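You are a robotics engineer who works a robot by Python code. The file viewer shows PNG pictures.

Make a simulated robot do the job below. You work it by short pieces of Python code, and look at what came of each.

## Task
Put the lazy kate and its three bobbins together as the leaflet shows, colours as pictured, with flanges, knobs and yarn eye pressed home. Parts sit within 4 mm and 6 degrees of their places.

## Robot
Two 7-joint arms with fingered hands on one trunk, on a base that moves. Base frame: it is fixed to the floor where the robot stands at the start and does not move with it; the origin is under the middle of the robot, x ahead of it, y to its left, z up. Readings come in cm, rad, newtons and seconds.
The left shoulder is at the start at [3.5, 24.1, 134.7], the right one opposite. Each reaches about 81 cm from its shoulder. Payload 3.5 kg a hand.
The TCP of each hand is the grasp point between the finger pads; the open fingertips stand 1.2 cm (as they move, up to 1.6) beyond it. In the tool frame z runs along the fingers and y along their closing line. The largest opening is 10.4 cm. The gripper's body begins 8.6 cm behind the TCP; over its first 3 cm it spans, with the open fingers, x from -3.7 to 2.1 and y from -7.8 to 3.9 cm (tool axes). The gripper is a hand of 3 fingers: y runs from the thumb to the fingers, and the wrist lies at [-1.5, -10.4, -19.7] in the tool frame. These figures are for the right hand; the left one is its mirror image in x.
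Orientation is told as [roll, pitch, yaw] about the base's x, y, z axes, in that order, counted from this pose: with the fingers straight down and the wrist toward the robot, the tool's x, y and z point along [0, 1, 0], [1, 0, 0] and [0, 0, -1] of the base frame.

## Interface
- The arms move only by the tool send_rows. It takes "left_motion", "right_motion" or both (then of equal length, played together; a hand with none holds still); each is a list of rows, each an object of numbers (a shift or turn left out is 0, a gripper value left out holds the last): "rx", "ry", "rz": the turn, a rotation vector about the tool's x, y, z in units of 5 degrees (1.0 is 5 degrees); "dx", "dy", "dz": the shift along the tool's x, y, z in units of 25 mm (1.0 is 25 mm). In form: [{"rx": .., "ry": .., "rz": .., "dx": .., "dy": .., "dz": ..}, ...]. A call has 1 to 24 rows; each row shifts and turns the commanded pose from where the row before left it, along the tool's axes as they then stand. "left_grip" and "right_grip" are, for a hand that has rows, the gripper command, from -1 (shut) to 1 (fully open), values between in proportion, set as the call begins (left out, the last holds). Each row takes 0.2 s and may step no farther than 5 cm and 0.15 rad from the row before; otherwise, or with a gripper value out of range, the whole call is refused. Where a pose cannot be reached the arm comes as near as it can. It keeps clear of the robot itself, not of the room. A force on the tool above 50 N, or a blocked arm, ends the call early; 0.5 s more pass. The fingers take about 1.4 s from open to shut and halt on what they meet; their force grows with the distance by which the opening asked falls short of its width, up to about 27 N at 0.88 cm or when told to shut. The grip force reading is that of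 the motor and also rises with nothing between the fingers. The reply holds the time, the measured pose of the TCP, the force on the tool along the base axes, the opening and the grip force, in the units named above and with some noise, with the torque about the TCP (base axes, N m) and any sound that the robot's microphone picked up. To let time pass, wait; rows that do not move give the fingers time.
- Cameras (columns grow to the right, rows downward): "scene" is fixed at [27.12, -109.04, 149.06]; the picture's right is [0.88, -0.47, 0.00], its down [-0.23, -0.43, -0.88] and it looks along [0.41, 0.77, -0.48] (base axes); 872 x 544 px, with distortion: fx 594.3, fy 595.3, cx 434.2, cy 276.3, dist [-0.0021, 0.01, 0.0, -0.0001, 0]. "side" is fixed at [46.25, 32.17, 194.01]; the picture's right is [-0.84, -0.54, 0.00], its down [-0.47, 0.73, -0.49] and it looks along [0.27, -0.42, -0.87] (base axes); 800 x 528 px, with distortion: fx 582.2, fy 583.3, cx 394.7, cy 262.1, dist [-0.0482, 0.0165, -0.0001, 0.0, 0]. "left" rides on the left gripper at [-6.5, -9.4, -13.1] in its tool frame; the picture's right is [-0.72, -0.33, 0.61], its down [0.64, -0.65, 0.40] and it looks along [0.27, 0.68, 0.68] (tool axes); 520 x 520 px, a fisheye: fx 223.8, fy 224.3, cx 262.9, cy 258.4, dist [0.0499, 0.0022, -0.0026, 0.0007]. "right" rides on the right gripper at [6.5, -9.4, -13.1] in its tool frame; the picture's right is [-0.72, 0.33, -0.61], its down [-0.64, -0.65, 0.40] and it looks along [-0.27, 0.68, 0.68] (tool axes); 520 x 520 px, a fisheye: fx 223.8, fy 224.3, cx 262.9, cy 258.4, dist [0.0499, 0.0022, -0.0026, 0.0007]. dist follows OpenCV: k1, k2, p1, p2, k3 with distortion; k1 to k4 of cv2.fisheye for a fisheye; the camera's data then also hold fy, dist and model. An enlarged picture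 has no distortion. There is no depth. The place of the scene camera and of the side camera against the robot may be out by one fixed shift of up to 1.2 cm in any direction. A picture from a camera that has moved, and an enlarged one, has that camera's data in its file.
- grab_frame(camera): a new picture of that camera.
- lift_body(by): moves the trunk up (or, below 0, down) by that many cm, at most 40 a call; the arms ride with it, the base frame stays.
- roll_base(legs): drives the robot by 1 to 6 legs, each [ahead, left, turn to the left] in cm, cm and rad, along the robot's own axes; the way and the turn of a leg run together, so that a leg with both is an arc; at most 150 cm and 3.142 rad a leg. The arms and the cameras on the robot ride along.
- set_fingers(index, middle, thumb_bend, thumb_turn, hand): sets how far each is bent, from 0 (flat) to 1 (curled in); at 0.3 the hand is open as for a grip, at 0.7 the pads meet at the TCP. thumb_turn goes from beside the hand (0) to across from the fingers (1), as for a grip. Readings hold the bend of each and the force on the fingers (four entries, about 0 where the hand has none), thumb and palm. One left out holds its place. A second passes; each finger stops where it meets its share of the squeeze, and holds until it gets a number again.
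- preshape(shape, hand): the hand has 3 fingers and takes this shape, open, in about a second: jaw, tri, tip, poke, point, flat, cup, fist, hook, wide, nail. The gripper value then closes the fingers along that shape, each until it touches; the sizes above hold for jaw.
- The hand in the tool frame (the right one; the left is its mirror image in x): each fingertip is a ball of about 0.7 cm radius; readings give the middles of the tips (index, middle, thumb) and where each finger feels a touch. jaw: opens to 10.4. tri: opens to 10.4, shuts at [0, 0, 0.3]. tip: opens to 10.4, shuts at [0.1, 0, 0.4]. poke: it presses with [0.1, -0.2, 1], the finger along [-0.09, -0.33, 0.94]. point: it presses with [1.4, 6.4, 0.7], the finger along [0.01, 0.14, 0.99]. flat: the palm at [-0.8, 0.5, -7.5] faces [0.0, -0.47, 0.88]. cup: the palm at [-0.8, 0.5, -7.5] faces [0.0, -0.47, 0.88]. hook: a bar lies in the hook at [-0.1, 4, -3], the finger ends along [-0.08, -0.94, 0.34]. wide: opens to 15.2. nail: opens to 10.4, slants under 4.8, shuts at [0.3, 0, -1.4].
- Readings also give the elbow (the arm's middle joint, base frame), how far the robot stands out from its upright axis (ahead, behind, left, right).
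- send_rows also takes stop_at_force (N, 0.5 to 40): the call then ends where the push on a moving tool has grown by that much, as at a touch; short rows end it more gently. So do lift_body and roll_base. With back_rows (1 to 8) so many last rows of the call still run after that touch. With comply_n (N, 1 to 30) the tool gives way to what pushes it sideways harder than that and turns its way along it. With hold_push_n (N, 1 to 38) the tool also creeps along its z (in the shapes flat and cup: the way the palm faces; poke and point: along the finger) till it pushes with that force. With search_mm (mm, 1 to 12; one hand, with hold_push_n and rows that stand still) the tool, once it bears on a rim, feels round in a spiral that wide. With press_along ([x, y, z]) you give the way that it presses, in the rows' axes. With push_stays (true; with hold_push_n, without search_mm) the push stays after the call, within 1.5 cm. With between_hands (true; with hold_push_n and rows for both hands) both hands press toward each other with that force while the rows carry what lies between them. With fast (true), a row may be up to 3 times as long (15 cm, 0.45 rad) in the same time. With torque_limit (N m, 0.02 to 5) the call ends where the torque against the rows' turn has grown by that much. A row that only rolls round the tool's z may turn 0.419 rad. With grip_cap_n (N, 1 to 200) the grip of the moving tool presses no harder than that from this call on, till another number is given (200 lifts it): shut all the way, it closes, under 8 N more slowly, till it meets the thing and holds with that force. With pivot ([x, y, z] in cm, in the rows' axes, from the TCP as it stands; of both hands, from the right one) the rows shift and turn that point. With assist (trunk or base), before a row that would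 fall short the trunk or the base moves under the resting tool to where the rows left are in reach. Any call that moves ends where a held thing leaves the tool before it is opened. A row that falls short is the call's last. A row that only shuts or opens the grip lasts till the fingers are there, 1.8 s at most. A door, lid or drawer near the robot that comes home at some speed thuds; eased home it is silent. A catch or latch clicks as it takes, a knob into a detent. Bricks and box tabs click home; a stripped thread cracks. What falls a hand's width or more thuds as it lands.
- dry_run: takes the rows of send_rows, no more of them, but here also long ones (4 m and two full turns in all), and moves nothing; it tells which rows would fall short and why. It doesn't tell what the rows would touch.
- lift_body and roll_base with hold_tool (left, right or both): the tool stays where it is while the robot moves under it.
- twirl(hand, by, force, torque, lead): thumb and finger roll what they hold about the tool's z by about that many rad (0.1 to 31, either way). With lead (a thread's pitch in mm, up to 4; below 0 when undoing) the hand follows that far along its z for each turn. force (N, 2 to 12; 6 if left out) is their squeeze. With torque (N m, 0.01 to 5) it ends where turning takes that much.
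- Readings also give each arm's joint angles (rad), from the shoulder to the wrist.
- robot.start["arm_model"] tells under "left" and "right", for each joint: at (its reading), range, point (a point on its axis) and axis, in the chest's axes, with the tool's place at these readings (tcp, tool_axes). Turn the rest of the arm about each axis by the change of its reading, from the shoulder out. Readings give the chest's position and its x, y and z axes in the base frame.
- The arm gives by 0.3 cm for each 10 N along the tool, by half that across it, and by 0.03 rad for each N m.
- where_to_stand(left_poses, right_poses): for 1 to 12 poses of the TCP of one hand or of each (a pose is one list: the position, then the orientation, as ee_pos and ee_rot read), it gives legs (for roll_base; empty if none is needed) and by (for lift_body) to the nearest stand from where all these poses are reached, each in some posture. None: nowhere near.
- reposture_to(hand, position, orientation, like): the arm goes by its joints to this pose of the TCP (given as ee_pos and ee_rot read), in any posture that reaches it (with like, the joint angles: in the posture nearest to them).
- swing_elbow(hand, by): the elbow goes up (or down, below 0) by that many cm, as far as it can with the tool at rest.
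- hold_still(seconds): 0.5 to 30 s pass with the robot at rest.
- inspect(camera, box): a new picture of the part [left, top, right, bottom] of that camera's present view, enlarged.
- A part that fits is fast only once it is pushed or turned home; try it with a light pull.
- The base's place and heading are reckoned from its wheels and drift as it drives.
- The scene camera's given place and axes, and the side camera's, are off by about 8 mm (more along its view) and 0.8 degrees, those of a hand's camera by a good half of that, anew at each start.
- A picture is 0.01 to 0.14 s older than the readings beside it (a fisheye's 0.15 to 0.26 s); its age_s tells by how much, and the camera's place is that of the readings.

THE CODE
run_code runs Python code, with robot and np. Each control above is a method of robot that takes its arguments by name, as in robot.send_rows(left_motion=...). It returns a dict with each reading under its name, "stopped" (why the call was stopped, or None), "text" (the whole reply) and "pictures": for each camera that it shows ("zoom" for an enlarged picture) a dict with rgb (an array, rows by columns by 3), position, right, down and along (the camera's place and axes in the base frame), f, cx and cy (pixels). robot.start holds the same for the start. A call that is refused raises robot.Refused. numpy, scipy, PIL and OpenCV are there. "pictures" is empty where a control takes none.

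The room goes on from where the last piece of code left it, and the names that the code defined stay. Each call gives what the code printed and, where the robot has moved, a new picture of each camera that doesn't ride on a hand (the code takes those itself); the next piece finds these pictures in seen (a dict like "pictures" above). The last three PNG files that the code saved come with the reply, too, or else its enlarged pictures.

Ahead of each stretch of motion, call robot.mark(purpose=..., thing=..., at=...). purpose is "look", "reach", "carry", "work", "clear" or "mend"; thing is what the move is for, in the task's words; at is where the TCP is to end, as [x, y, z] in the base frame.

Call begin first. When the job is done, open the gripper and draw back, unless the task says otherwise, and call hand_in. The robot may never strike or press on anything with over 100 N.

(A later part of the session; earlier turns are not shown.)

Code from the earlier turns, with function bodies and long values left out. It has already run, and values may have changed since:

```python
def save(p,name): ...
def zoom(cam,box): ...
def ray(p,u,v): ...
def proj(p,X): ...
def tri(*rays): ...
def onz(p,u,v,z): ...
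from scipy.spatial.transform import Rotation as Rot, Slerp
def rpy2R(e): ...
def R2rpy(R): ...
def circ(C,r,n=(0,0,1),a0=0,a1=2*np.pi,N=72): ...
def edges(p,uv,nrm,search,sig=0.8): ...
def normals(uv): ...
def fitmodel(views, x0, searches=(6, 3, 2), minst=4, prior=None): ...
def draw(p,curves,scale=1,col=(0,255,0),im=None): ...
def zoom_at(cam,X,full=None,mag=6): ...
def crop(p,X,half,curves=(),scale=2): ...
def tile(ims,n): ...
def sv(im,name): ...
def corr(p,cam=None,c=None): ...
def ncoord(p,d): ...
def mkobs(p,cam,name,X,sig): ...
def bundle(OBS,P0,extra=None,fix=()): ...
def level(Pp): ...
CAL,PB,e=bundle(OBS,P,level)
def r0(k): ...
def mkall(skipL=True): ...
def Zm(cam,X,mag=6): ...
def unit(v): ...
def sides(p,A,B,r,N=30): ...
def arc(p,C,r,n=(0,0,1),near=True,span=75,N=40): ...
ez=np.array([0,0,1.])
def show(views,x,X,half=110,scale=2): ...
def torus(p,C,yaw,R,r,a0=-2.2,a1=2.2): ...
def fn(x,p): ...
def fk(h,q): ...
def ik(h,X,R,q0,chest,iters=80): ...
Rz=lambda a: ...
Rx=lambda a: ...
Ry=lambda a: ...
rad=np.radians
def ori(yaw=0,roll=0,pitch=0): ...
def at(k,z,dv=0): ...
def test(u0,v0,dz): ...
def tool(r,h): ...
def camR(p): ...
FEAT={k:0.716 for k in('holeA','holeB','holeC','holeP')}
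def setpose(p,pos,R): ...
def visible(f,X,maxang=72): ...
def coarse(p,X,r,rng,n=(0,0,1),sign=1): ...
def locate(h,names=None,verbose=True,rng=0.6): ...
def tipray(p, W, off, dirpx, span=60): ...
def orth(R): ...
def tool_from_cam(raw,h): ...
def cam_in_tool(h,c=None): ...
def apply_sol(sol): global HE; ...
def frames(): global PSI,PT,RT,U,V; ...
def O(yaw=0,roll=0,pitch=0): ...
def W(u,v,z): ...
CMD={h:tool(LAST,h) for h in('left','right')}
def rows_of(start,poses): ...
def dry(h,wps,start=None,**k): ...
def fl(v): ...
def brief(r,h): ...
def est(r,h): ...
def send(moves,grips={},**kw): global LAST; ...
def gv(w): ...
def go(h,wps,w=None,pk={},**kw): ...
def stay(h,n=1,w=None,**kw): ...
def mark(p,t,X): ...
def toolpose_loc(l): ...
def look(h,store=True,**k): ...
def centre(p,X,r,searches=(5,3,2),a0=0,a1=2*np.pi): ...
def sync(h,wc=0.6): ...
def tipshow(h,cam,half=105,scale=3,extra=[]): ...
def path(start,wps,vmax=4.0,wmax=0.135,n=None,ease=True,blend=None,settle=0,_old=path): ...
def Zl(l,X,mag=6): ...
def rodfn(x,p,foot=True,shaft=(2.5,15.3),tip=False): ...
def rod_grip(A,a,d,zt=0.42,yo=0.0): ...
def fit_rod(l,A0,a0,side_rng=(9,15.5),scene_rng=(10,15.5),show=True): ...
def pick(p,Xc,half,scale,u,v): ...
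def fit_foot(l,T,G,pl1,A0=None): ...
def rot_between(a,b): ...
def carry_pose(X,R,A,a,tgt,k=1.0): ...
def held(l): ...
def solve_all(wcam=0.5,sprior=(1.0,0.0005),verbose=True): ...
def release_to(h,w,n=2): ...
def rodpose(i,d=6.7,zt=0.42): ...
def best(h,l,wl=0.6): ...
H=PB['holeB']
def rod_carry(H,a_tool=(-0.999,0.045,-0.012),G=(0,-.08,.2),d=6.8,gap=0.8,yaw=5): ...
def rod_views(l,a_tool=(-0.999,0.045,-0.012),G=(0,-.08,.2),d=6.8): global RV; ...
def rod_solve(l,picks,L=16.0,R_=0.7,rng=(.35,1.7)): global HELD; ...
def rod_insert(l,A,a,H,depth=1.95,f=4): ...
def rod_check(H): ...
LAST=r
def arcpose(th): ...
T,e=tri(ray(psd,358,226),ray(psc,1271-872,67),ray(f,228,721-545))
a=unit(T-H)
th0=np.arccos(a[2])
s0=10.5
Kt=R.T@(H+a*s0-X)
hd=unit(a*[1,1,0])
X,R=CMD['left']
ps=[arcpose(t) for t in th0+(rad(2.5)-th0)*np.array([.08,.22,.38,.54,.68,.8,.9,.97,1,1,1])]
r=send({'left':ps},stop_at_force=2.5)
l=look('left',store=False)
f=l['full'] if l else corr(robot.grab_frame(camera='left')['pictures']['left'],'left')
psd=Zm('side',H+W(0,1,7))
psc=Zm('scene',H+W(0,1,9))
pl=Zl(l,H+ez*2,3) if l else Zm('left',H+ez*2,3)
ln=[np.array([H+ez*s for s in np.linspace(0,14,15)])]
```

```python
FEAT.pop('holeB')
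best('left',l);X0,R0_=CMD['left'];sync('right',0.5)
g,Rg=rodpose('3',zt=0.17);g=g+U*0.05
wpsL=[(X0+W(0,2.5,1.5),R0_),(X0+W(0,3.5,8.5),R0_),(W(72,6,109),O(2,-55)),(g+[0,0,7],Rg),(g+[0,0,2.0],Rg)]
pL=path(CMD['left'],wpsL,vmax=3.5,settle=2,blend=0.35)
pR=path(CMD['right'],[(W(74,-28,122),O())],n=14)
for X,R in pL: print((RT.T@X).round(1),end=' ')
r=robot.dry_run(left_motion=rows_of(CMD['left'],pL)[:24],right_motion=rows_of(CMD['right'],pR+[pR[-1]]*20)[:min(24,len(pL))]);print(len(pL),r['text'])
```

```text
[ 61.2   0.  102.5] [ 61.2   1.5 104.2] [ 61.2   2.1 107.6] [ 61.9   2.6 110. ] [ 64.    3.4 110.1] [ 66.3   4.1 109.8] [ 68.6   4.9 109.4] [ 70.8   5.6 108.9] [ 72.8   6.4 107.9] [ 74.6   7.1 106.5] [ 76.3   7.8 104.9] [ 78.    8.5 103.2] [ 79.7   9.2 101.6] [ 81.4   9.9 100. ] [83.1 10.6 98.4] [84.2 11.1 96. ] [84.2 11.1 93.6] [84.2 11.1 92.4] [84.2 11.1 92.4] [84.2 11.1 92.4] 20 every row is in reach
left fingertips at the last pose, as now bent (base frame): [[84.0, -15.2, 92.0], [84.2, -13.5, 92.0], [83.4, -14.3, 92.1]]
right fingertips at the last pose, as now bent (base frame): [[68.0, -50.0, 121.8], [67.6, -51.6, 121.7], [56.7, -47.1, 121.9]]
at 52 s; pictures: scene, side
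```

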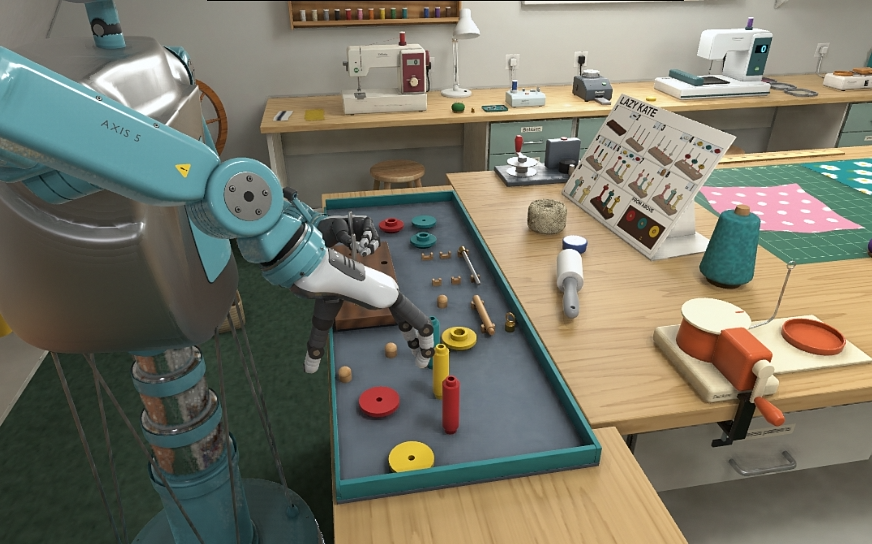

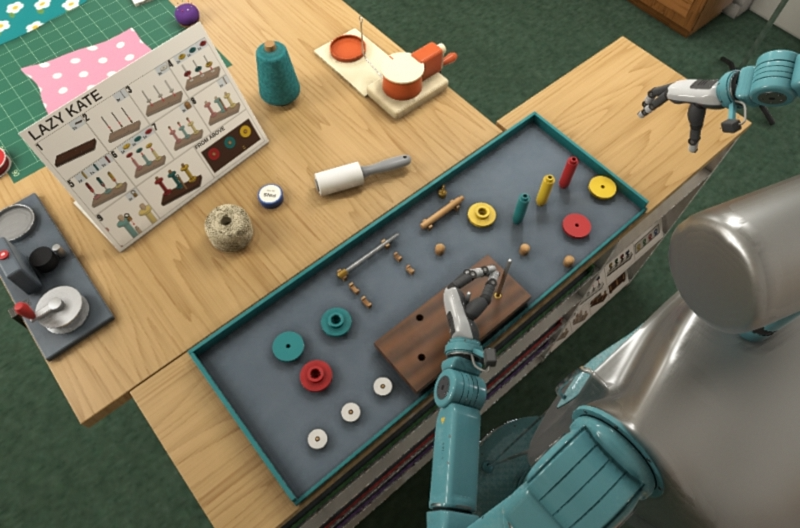

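```python
X,R=toolpose_loc(l)
for n,uv,xt in[('thIP',(591,79),-.9),('thMCP',(552,178),-.5),('thBase',(460,270),-.7),('ixPIP',(471,29),-1.9),('ixMCP',(340,105),-1.8),('back1',(300,150),-1.0),('back2',(345,400),-1.5),('front1',(415,170),-1.0),('front2',(505,380),-1),('mdPIP',(440,18),.5)]:
    o,d=ray(psd,*uv);ot=R.T@(o-X);dt=R.T@d;print(n,(ot+dt*(xt-ot[0])/dt[0]).round(1))
def hand_spheres(h,w):
    k=np.clip(w/10.4,0,1);L=lambda a,b:np.array(a)*(1-k)+np.array(b)*k
    th=[((0.4,-3.0,-8.8),1.5),(L((0.2,-2.9,-4.3),(0.2,-5.2,-4.6)),1.3),(L((0,-2.0,-1.5),(0,-5.7,-2.0)),0.95),(L((0,-0.8,.3),(0,-6,.2)),0.85)]
    ix=[((1.3,3.0,-7.2),1.0),(L((1.2,3.2,-2.4),(1.2,5.4,-3.2)),0.95),(L((.9,2.0,-.7),(.9,6,-1.1)),0.85),(L((.6,.8,.4),(.6,5.9,.3)),0.75)]
    md=[((-1.2,3.2,-7.2),1.0),(L((-1.3,3.9,-2.3),(-1.3,6.3,-3.2)),0.95),(L((-1.2,2.4,-.5),(-1.2,6.6,-1.1)),0.85),(L((-1.1,.8,.4),(-1.1,5.9,.4)),0.75)]
    ch=[th,ix,md]
    for x in(1.0,-0.7,-2.2): ch.append([((x,2.3,-8.2),1.4),((x,-1,-10.2),1.5),((x,-4.5,-12),1.9)])
    ch.append([((-1.5,-6.5,-15),3.8),((-1.5,-10.4,-19.7),5.0)]);ch.append([((2,-8,-16),1.2),((6.7,-10.2,-14),2.2)])
    S=[]
    for c in ch:
        for (a,ra),(b,rb) in zip(c[:-1],c[1:]):
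            for t in np.linspace(0,1,6): S.append(np.r_[np.array(a)*(1-t)+np.array(b)*t,ra*(1-t)+rb*t])
    S=np.array(S)
    if h=='left': S[:,0]*=-1
    return S
ZF=PB['k1'][2]
OBST={}
def upd_obst():
    global ZF
    ZF=np.mean([PB[k][2] for k in('k1','k2','k3')])
for k in('redC','yelC','tealC'): OBST[k]=(k,1.2,-9.4,0)
for k in('redL','yelL','tealL'): OBST[k]=(k,3,-2.5,-1.0);OBST[k+'hub']=(k,1.5,-2.5,0)
for k in('redU','yelU','tealU'): OBST[k]=(k,3,-1.5,0)
for k in('w1','w2','w3'): OBST[k]=(k,1.7,-1.2,0)
for k in('k1','k2','k3'): OBST[k]=(k,1,0,2.4)
OBST['eye']=('eyeB',1.05,0,3.6)
OBST['rodC']=('holeC',.4,0,14);OBST['rodB']=('holeB',.4,0,14)
def clear(h,poses,w,skip=(),extra=None,lim=1.5):
    S=hand_spheres(h,w)
    if extra is not None: S=np.vstack([S,extra])
    out={}
    seq=[]
    prev=CMD[h]
    for p in poses:
        seq+=[((prev[0]+p[0])/2,Slerp([0,1],Rot.from_matrix([prev[1],p[1]]))(.5).as_matrix()),p];prev=p
    for i,(X,R) in enumerate(seq):
        Pw=X+S[:,:3]@R.T;Pt=Pw@RT
        def rec(k,d):
            j=d.argmin()
            if k not in out or d[j]<out[k][0]: out[k]=(round(float(d[j]),2),i//2,S[j,:3].round(1).tolist())
        for k,(c,r_,z0,z1) in OBST.items():
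            if k in skip: continue
            C=PB[c];dr=np.linalg.norm(Pw[:,:2]-C[:2],axis=1)-r_;dz=np.maximum(C[2]+z0-Pw[:,2],Pw[:,2]-C[2]-z1)
            rec(k,np.hypot(np.maximum(dr,0),np.maximum(dz,0))+np.minimum(np.maximum(dr,dz),0)-S[:,3])
        for k,lo,hi in(('board',(55.4,-8.5,80),(67.9,21.5,PB['holeA'][2])),('floor',(54,-70,0),(130,70,ZF)),('farrim',(88.2,-45,80),(89.2,50,91.1)),('nearrim',(54.2,-45,80),(55.0,50,89.9)),('rightrim',(54.2,-45.3,80),(89,-44.3,91.1))):
            d=np.maximum(np.array(lo)-Pt,Pt-np.array(hi));rec(k,np.linalg.norm(np.maximum(d,0),axis=1)+np.minimum(d.max(1),0)-S[:,3])
    print('clearance',h,{k:v for k,v in out.items() if v[0]<lim})
clear('left',pL,1.6)
```

```text
thIP [-0.9 -1.5 -1.7]
thMCP [-0.5 -2.7 -4.8]
thBase [-0.7 -2.8 -9. ]
ixPIP [-1.9  2.  -3.6]
ixMCP [-1.8  3.  -8.2]
back1 [-1.   3.  -9.8]
back2 [ -1.5  -3.2 -14.6]
front1 [-1.   0.2 -7.8]
front2 [ -1.   -5.9 -10.7]
mdPIP [ 0.5  3.3 -2.9]
clearance left {'rodC': (1.29, 0, [-0.0, -1.6, 0.3]), 'rodB': (0.56, 0, [-0.3, -3.1, -7.0]), 'farrim': (1.26, 17, [1.2, 3.0, -0.6])}
at 52 s; pictures: none, as the robot has not moved
```

```python
mark('reach','spindle rod',g)
r=send({'left':pL,'right':pR},{'left':gv(1.6)})
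l=look('left')
ims=[tipshow('left','scene',90)]
for cam in('side','scene'):
    p=Zm(cam,PB['holeB']+ez*7-V*4,5);cv=[]
    for k in('holeB','holeC'): Hh=PB[k];cv+=sides(p,Hh,Hh+ez*14,.4,14)+[circ(Hh+ez*14,.24,N=10),circ(Hh,.7,N=20)]
    ims.append(draw(p,cv))
sv(tile(ims,2),'b.png')
```

```text
off [0.288 0.045 0.017] [-3.4  2.  -0.1]
left t 56.3 stop None uvz [84.454 11.124 92.39 ] rpy [-0.1  0.1  0. ] F [-0.596  0.233  1.   ] T [ 0.002 -0.041  0.01 ] w 1.62 gf 0.1
   tips [[-0.6, 1.59, 0.44], [1.12, 1.47, 0.42], [0.0, -1.48, 0.35]] ff [0.1, 0.0, 0.0, 0.0, 0.0, 0.0] q [1.368, 0.422, -1.698, 1.314, 0.752, -0.963, 1.223]
   >> left_mean force: [-0.29, 0.01, -0.01]
   >> right_mean force: [0.17, -0.17, 0.15]
   >> left joints allow a turn about the tool's z of: [0.524, -1.222]
   >> right joints allow a turn about the tool's z of: [1.222, -2.094]
   off [-0.081 -0.084 -0.03 ] [ 0.  1. -6.]
right t 56.3 stop None uvz [ 73.919 -28.084 121.97 ] rpy [ 0.   0.1 -0.3] F [-0.119  0.382 -0.6  ] T [ 0.01   0.035 -0.01 ] w 10.33 gf 0.1
   tips [[0.66, 5.85, 0.32], [-1.12, 5.92, 0.45], [-0.08, -5.95, 0.18]] ff [0.0, 0.0, 0.0, 0.0, 0.0, 0.1] q [-0.417, 2.375, 0.585, 1.93, 1.674, -0.845, 0.967]
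   >> left_mean force: [-0.29, 0.01, -0.01]
   >> right_mean force: [0.17, -0.17, 0.15]
   >> left joints allow a turn about the tool's z of: [0.524, -1.222]
   >> right joints allow a turn about the tool's z of: [1.222, -2.094]
locate: too few ['tealU']
at 56 s; pictures: scene, side, b.png
```

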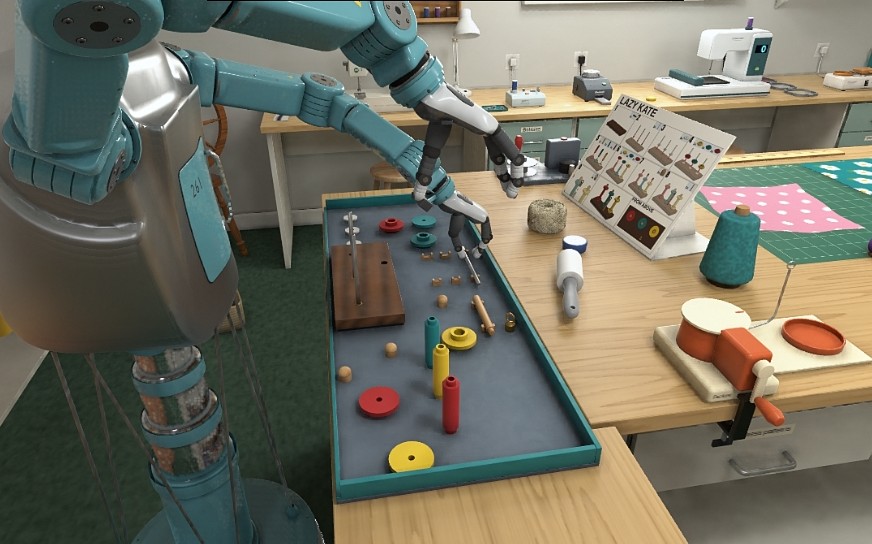

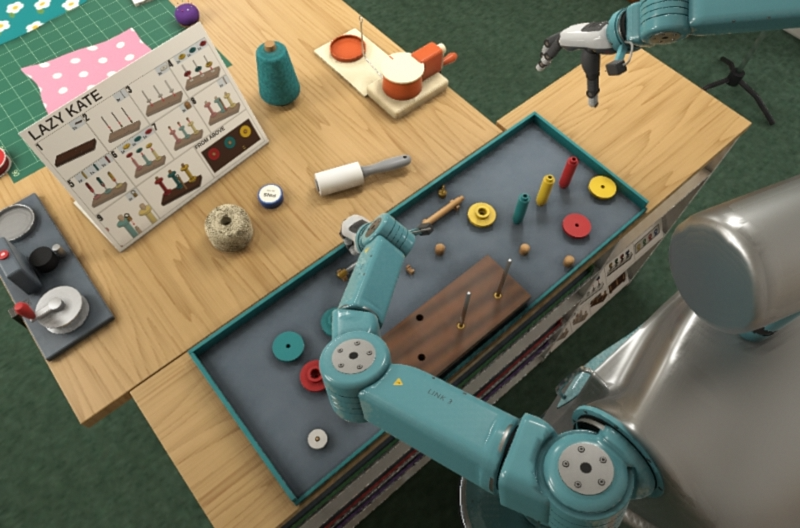

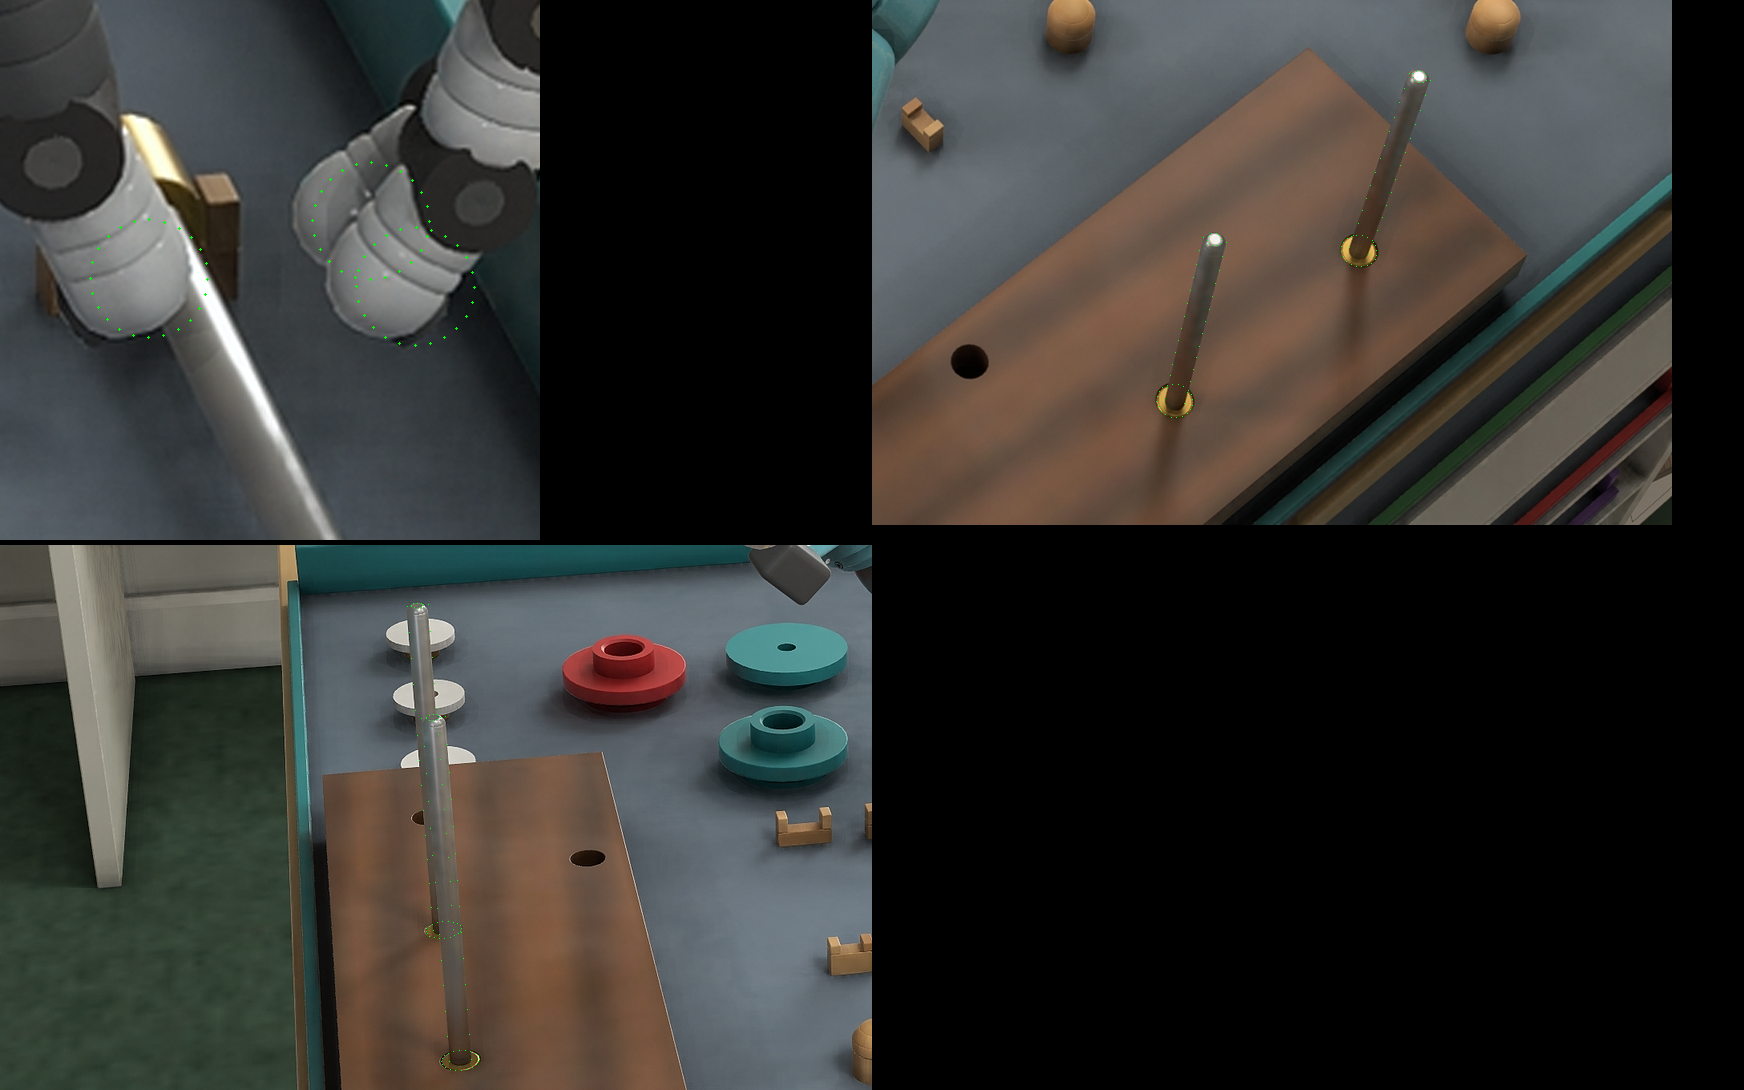

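```python
p=robot.grab_frame(camera='left')['pictures']['left'];print(RT.T@tool_from_cam(p,'left')[0],RT.T@CMD['left'][0])
CMD['left']=(CMD['left'][0]+[0,0,0.04],CMD['left'][1])
r=go('left',[(g,Rg)],pk=dict(vmax=1.5))
r=stay('left',1,w=0,grip_cap_n=9)
sv(tile([tipshow('left','scene'),tipshow('left','left',210,1.5)],2),'a.png')
```

```text
[84.213 11.113 92.332] [84.166 11.079 92.373]
   off [-0.004  0.142 -0.083] [-3.4  2.  -0.1]
left t 57.4 stop None uvz [84.161 11.222 90.29 ] rpy [-0.1  0.1  0. ] F [0.15  1.199 0.6  ] T [-0.015  0.048 -0.01 ] w 1.62 gf 0.0
   tips [[-0.6, 1.59, 0.44], [1.12, 1.47, 0.42], [0.0, -1.48, 0.35]] ff [0.0, 0.0, 0.0, 0.0, 0.0, 0.0] q [1.328, 0.405, -1.702, 1.272, 0.719, -0.929, 1.232]
   >> left joints allow a turn about the tool's z of: [0.524, -1.222]
   off [-0.023  0.168 -0.123] [-3.4  2.  -0.1]
left t 58.6 stop None uvz [84.143 11.247 90.25 ] rpy [-0.1  0.1  0. ] F [ 1.133 -0.275  0.7  ] T [ 0.057  0.018 -0.02 ] w 0.44 gf 8.3
   tips [[-0.59, 0.78, 0.41], [1.17, 0.86, 0.39], [0.01, -0.99, 0.16]] ff [5.1, 2.9, 0.1, 0.1, 7.6, 0.0] q [1.326, 0.407, -1.702, 1.272, 0.719, -0.929, 1.232]
   >> left_mean force: [0.92, -0.28, 0.35]
   >> left_touch: [[-0.64, 0.38, 0.14], [1.08, 0.38, 0.23], [-0.02, -0.42, 0.17]]
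   >> right_mean force: [-0.11, -0.07, -0.01]
   >> left joints allow a turn about the tool's z of: [0.524, -1.222]
at 59 s; pictures: scene, side, a.png
```

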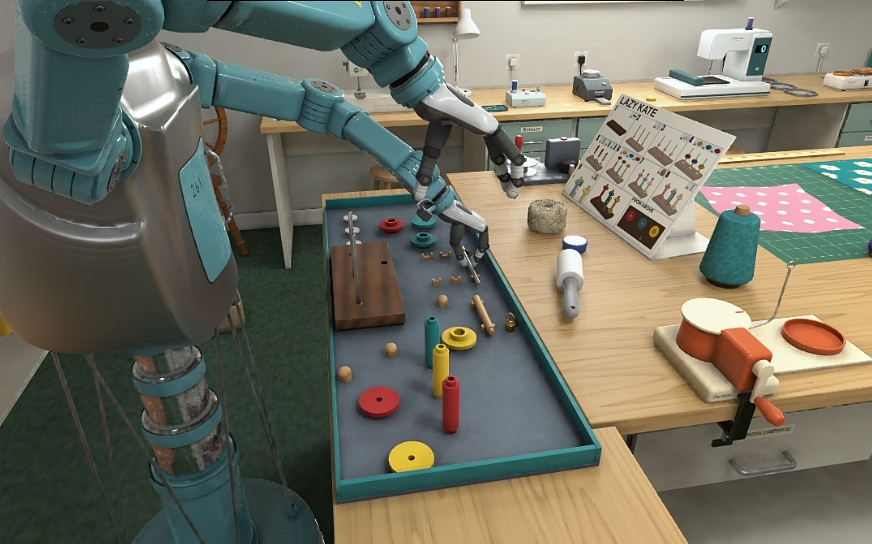

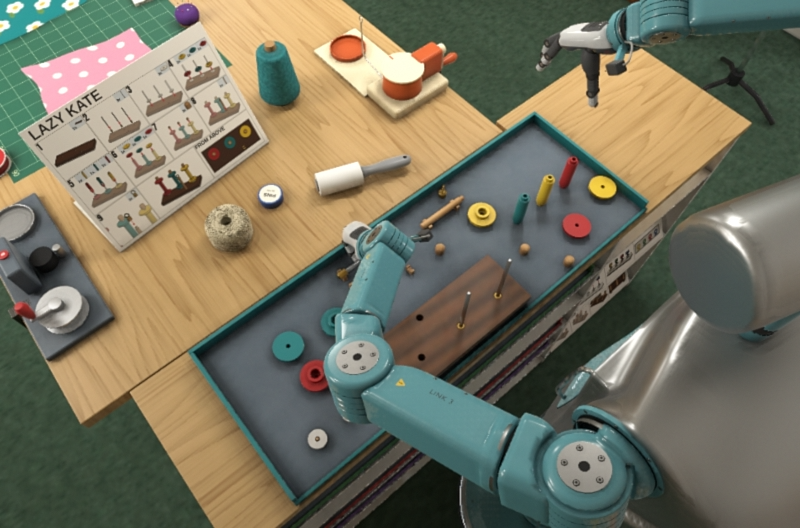

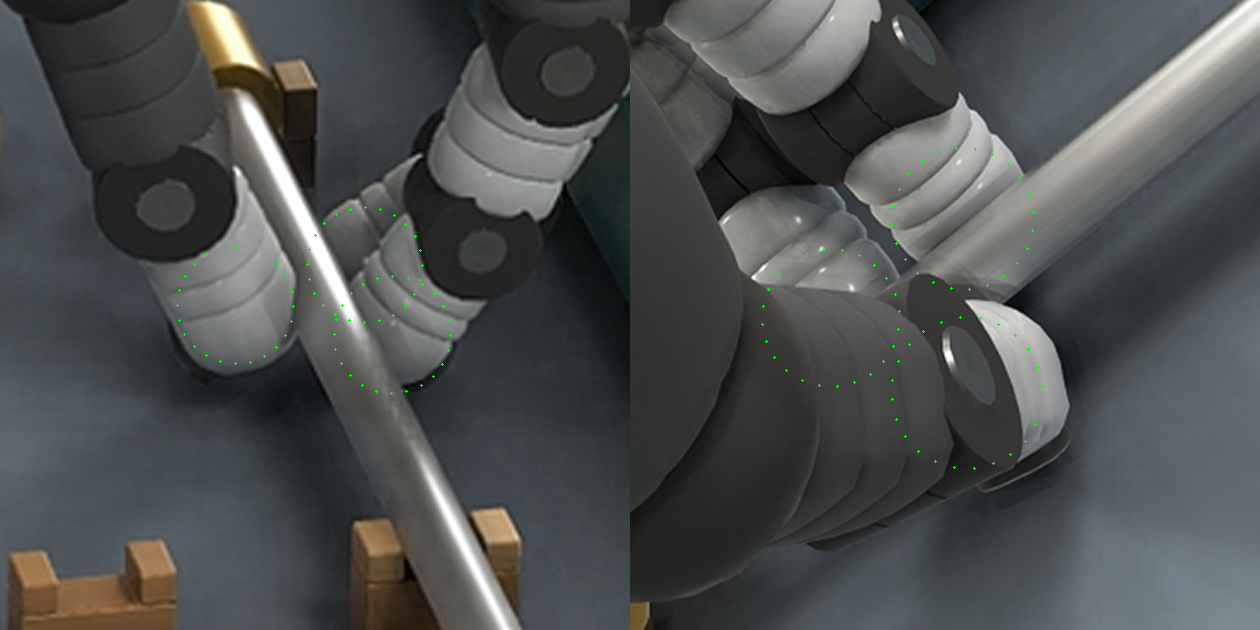

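```python
H=PB['holeA'];X0,R0_=CMD['left']
mark('carry','spindle rod',H+[0,0,4.8])
r=go('left',[(X0+[0,0,3],R0_)],pk=dict(vmax=1.0))
print(r.get('left_touch'))
ff=r['left_finger forces']
tz=[t[2] for t in r['left_touch'] if t is not None and len(t)==3]
print(tz)
X,R=tool(LAST,'left');Wm=X+R@np.array([-1,0,.4]);p=Zm('scene',Wm,6)
rodc=[np.array([X+R@np.array([t,-.07,.2]) for t in np.linspace(-9.3,6.7,17)])]
sv(draw(p,rodc,1),'a.png')
```

```text
off [ 0.089 -0.09   0.027] [-3.4  2.  -0.1]
left t 59.9 stop None uvz [84.255 10.989 93.4  ] rpy [-0.1  0.1  0. ] F [0.257 0.185 0.1  ] T [-0.003  0.01   0.   ] w 0.5 gf 8.8
   tips [[-0.59, 0.78, 0.41], [1.05, 0.8, 0.37], [0.01, -0.99, 0.16]] ff [5.0, 2.9, 0.1, 0.0, 8.1, 0.1] q [1.372, 0.433, -1.674, 1.339, 0.754, -0.991, 1.213]
   >> left_touch: [[-0.55, 0.45, 0.19], [1.11, 0.3, 0.19], [0.0, -0.37, 0.12]]
   >> left joints allow a turn about the tool's z of: [0.524, -1.222]
[[-0.55, 0.45, 0.19], [1.11, 0.3, 0.19], [0.0, -0.37, 0.12]]
[0.19, 0.19, 0.12]
at 60 s; pictures: scene, side, a.png
```

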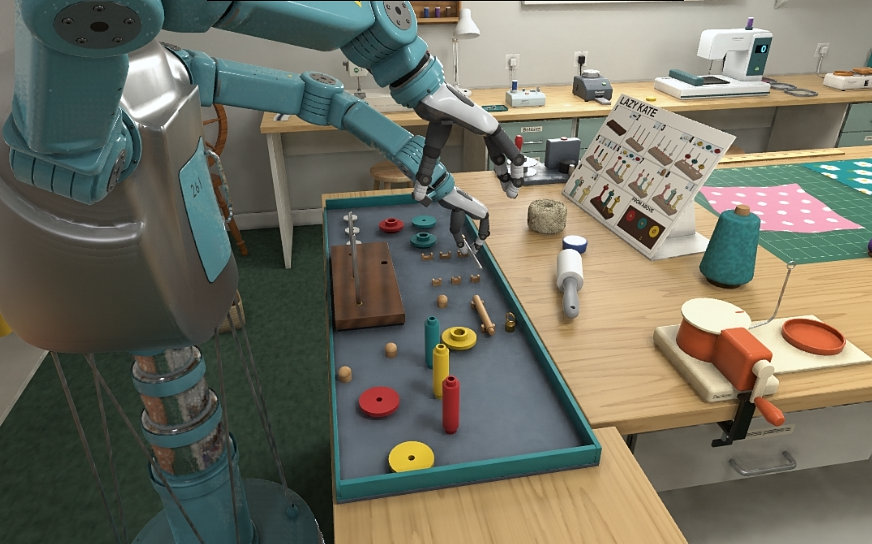

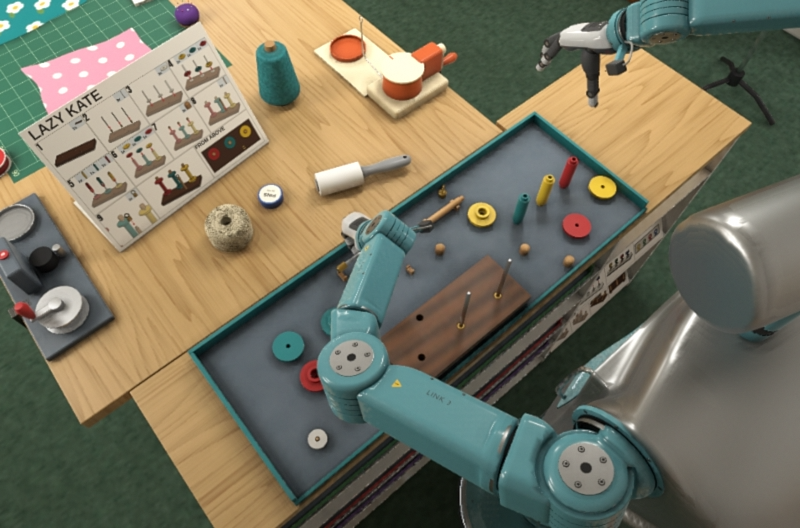

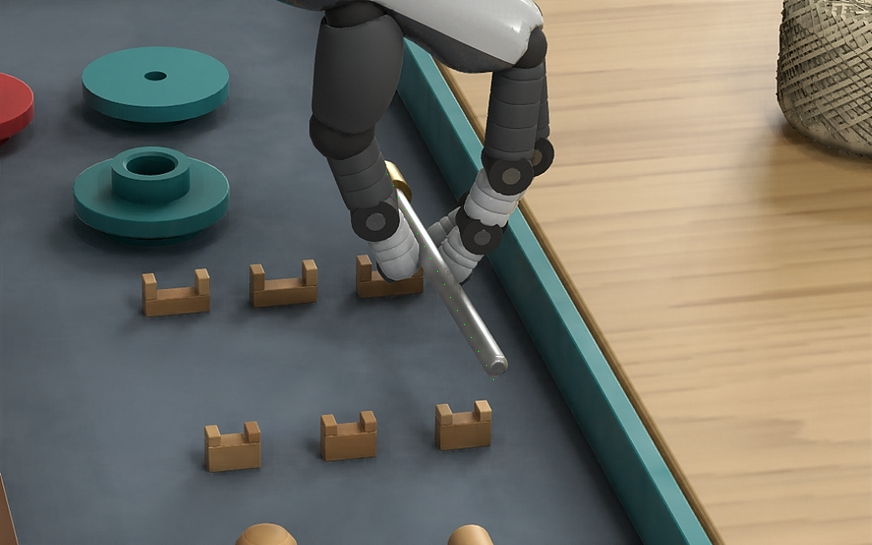

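```python
at_=(-0.999,0.03,-0.02);G_=(0,-.02,.15)
r=rod_carry(H,at_,G_,d=6.7,gap=0.7)
l=look('left');rod_views(l,at_,G_,6.7)
```

```text
off [-0.005 -0.107 -0.031] [-0.9 -4.1  1. ]
left t 63.8 stop None uvz [59.862 16.566 99.06 ] rpy [-88.9  -1.9   5. ] F [ 1.014  0.107 -1.7  ] T [ 0.044 -0.007 -0.01 ] w 0.39 gf 8.7
   tips [[-0.63, 0.7, 0.4], [1.05, 0.8, 0.37], [0.01, -0.99, 0.16]] ff [4.5, 2.9, 0.1, 0.0, 7.3, 0.0] q [-0.031, 1.108, -0.737, 1.883, 0.506, 0.548, 1.749]
   >> left_mean force: [-0.16, -0.13, -0.91]
   >> left_touch: [[-0.48, 0.31, 0.04], [1.13, 0.33, 0.26], [0.14, -0.4, 0.15]]
   >> right_mean force: [-0.41, 0.27, -0.3]
   >> left joints allow a turn about the tool's z of: [6.109, -0.698]
left located ['holeA', 'redU', 'yelU', 'tealU'] [0.002 0.008 0.006 0.001] shift [-0.081 -0.085  0.005] rot [ 0.001  0.001 -0.   ]
 cam-based TCP [59.899 16.671 99.143]  minus reading [0.037 0.106 0.083] [-2.8  0.4 -2.5]  minus given [-0.052 -0.117  0.028] [-1.  -0.8 -0.4]  minus CMD [ 0.032 -0.001  0.053] [-3.7 -3.6 -1.5]
at 64 s; pictures: scene, side, a.png
```

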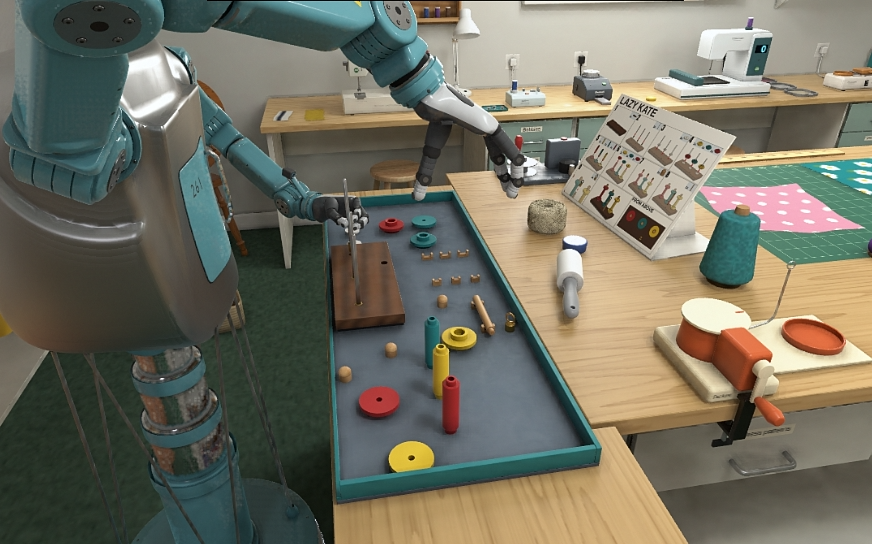

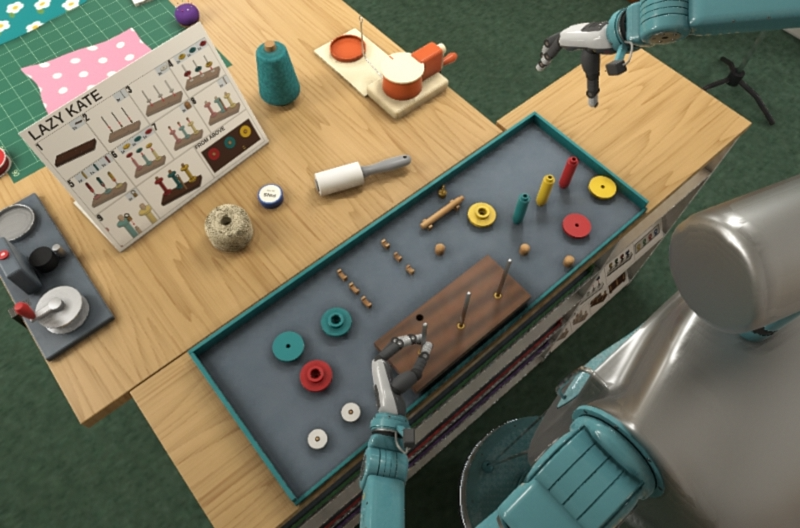

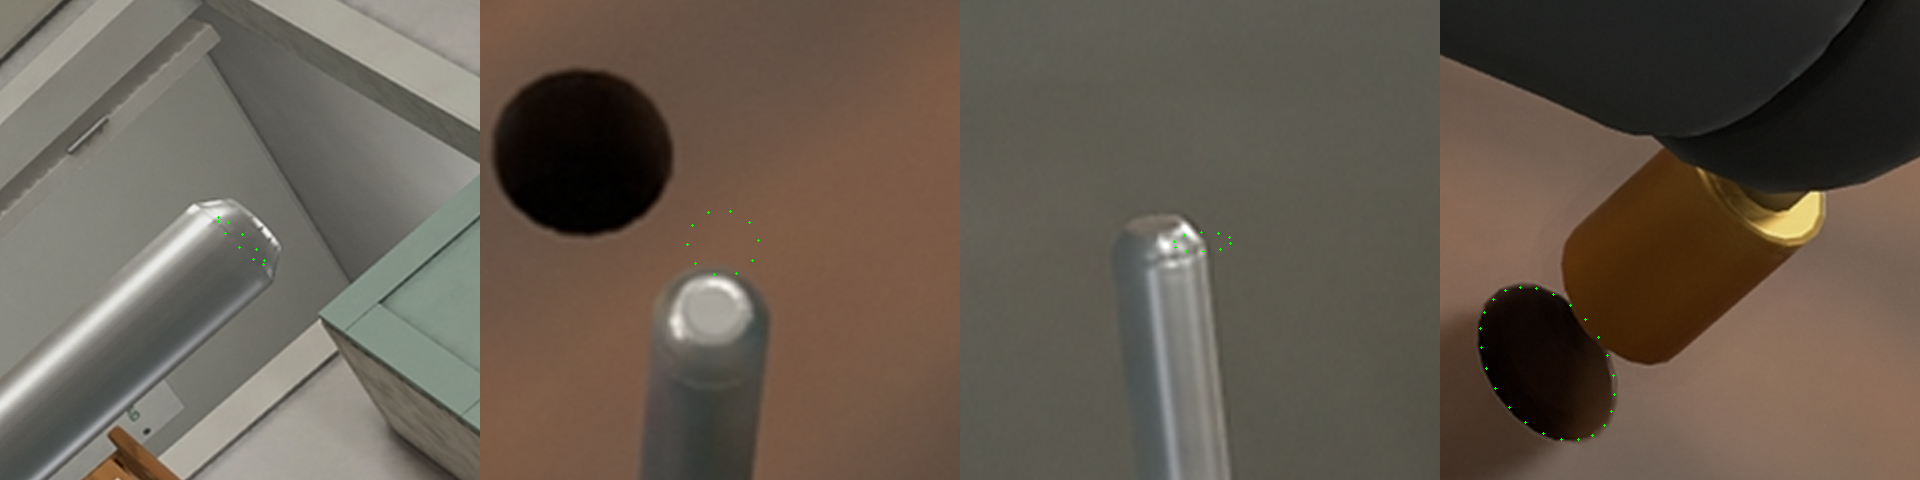

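```python
A,a=rod_solve(l,[(251,223),(711,306),(1156,224)])
pl1=RV['pl1'];psc=Zm('scene',A+a);psd=Zm('side',A+a)
def fcur(p,A,a): return sides(p,A+a*.2,A+a*1.9,.7,8)+[circ(A,.56,a,N=24),circ(A+a*1.95,.7,a,N=24),circ(H,.725,N=24)]
sv(tile([crop(pl1,A+a*.7,110,fcur(pl1,A,a),3),crop(psc,A+a*.7,55,fcur(psc,A,a),6),crop(psd,A+a*.7,55,fcur(psd,A,a),6)],3),'b.png')
```

```text
tip [ 59.527  16.951 108.485] [0.02, 0.02, 0.03]
foot-hole [ 0.216 -0.21   0.82 ] axis [-0.034  0.04   0.999] (0.05, 38, 0.97) in tool [ 6.631 -0.076  0.48 ] [-0.998  0.003 -0.059] at x=0 [ 0.011 -0.059  0.091]
at 64 s; pictures: a.png, b.png
```

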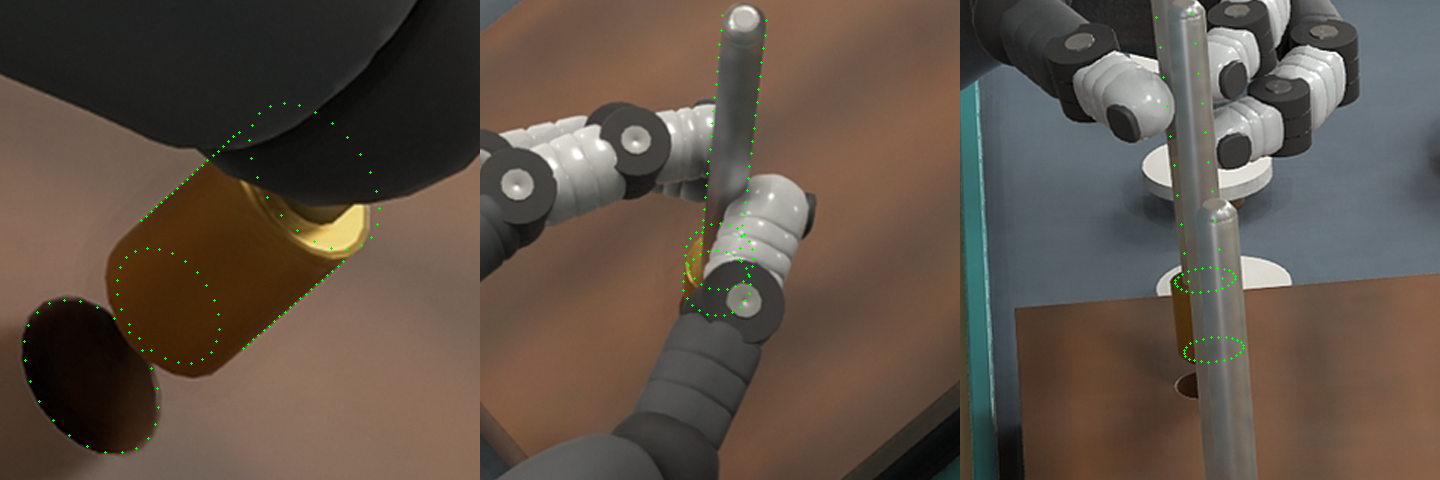

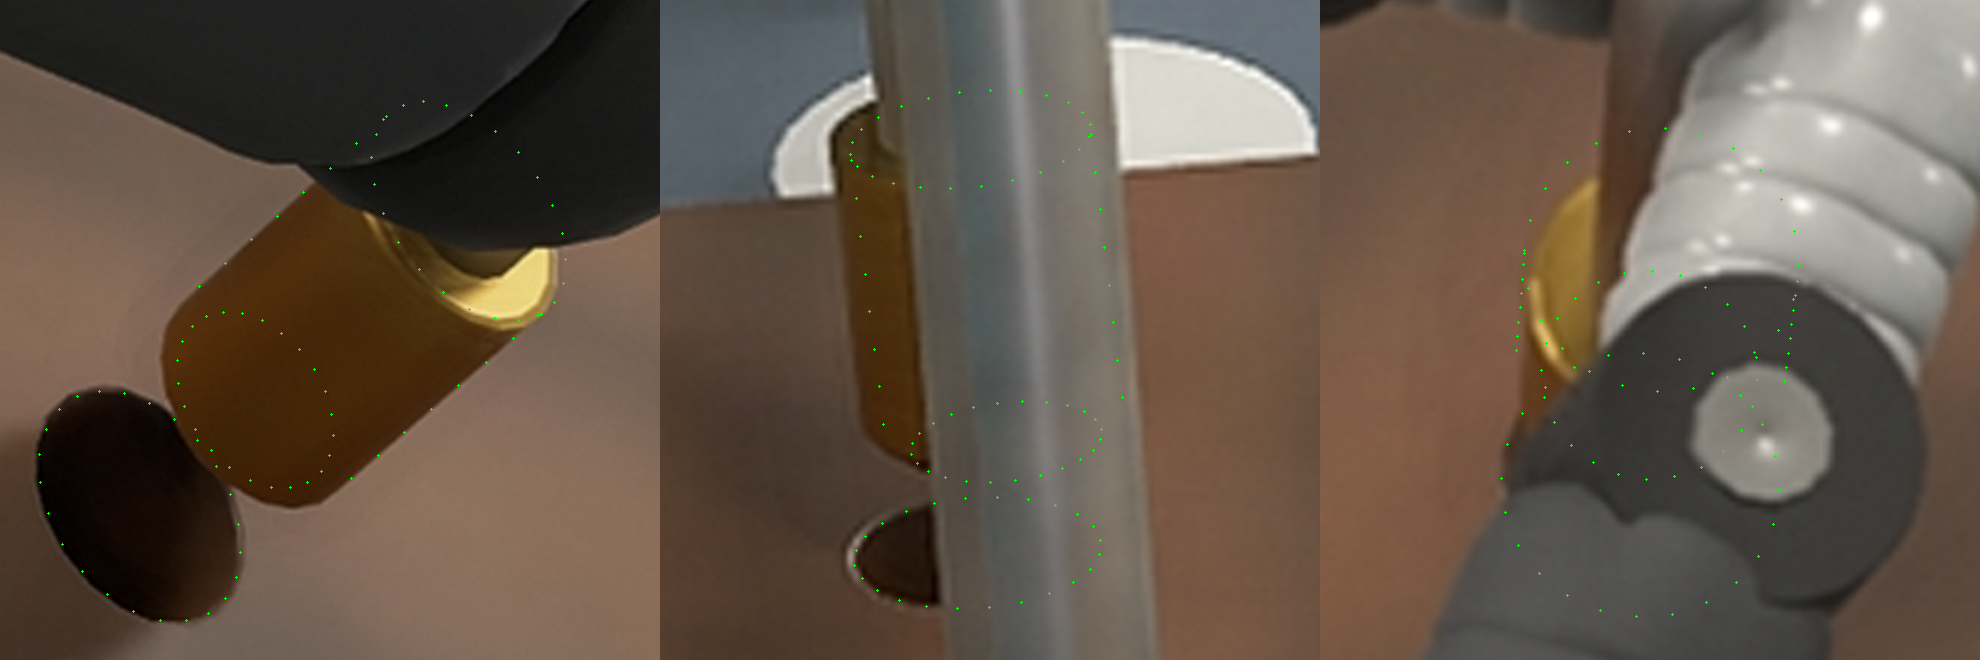

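```python
T=A+a*16
def lside(p,A,B,r,N):
    s=sides(p,A,B,r,N);return [min(s,key=lambda c:proj(p,c)[:,0].mean())]
def fA(x):
    A=x[:3];a=unit(T-A);return sides(pl1,A+a*.35,A+a*1.6,x[3],20)+[arc(pl1,A,0.56,a,span=35,N=16)]
def fB(x):
    A=x[:3];a=unit(T-A);return lside(psc,A+a*.25,A+a*1.7,x[3],30)
x,q=fitmodel([(pl1,fA),(psc,fB)],np.r_[A+W(-.12,.14,0),0.69],searches=(4,3,2),minst=3,prior=lambda x:[(np.linalg.norm(T-x[:3])-16)*30])
A=x[:3];a=unit(T-A);print(RT.T@(A-H),RT.T@a,x[3],q,np.linalg.norm(T-A))
HELD=dict(Ac=l['R'].T@(A-l['pos']),ac=l['R'].T@a)
def footviews(l,A,a):
    pl1=Zl(l,A+a);psc=Zm('scene',A+a);psd=Zm('side',A+a)
    sv(tile([crop(pl1,A+a*.7,110,fcur(pl1,A,a),3),crop(psc,A+a*.7,55,fcur(psc,A,a),6),crop(psd,A+a*.7,55,fcur(psd,A,a),6)],3),'b.png')
footviews(l,A,a)
```

```text
[ 0.081 -0.062  0.865] [-0.026  0.031  0.999] 0.6926620521320317 (0.05, 81, 0.98) 15.94547699083018
at 64 s; pictures: b.png
```

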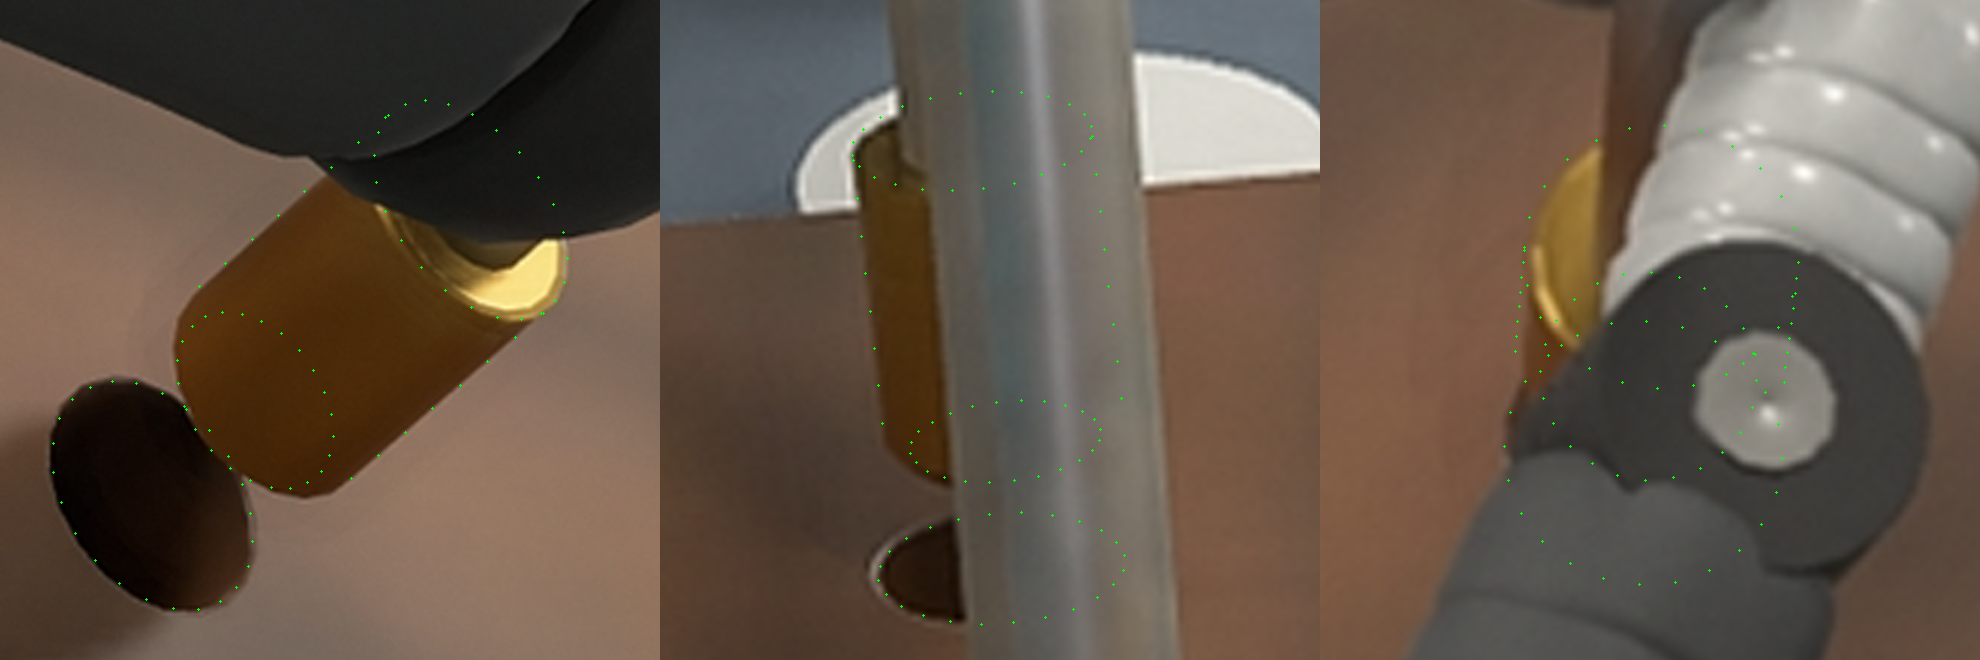

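```python
X,R=toolpose_loc(l);CMD['left']=(X,R)
r=go('left',[carry_pose(X,R,A,a,H+[0,0,0.25])],pk=dict(vmax=0.5,settle=2))
l=look('left');A,a=held(l);print('foot-hole',RT.T@(A-H),RT.T@a);footviews(l,A,a)
```

```text
off [ 0.003  0.055 -0.101] [ 0.9 -0.8  1.2]
left t 64.9 stop None uvz [59.992 16.585 98.43 ] rpy [-87.1  -0.6   4.9] F [-0.197 -0.376 -1.   ] T [0.007 0.044 0.   ] w 0.38 gf 9.0
   tips [[-0.48, 0.77, 0.37], [0.9, 0.8, 0.39], [0.01, -0.99, 0.28]] ff [4.4, 3.2, 0.0, 0.1, 7.3, 0.0] q [-0.019, 1.115, -0.745, 1.89, 0.503, 0.503, 1.754]
   >> left_mean force: [-0.06, 0.02, -0.72]
   >> left_touch: [[-0.5, 0.3, 0.1], [1.03, 0.29, 0.13], [0.03, -0.49, 0.08]]
   >> right_mean force: [0.11, -0.17, 0.04]
   >> left joints allow a turn about the tool's z of: [6.109, -0.698]
left located ['redU', 'yelU', 'tealU'] [0.002 0.002 0.   ] shift [-0.045 -0.017 -0.127] rot [ 0.001  0.002 -0.001]
 cam-based TCP [60.067 16.556 98.414]  minus reading [ 0.075 -0.029 -0.016] [ 0.6  2.2 -1.1]  minus given [-0.041 -0.049 -0.099] [-1.9 -0.4 -0.5]  minus CMD [ 0.078  0.025 -0.117] [1.4 1.3 0.1]
foot-hole [0.07  0.035 0.133] [ 0.001 -0.001  1.   ]
at 65 s; pictures: scene, side, b.png
```

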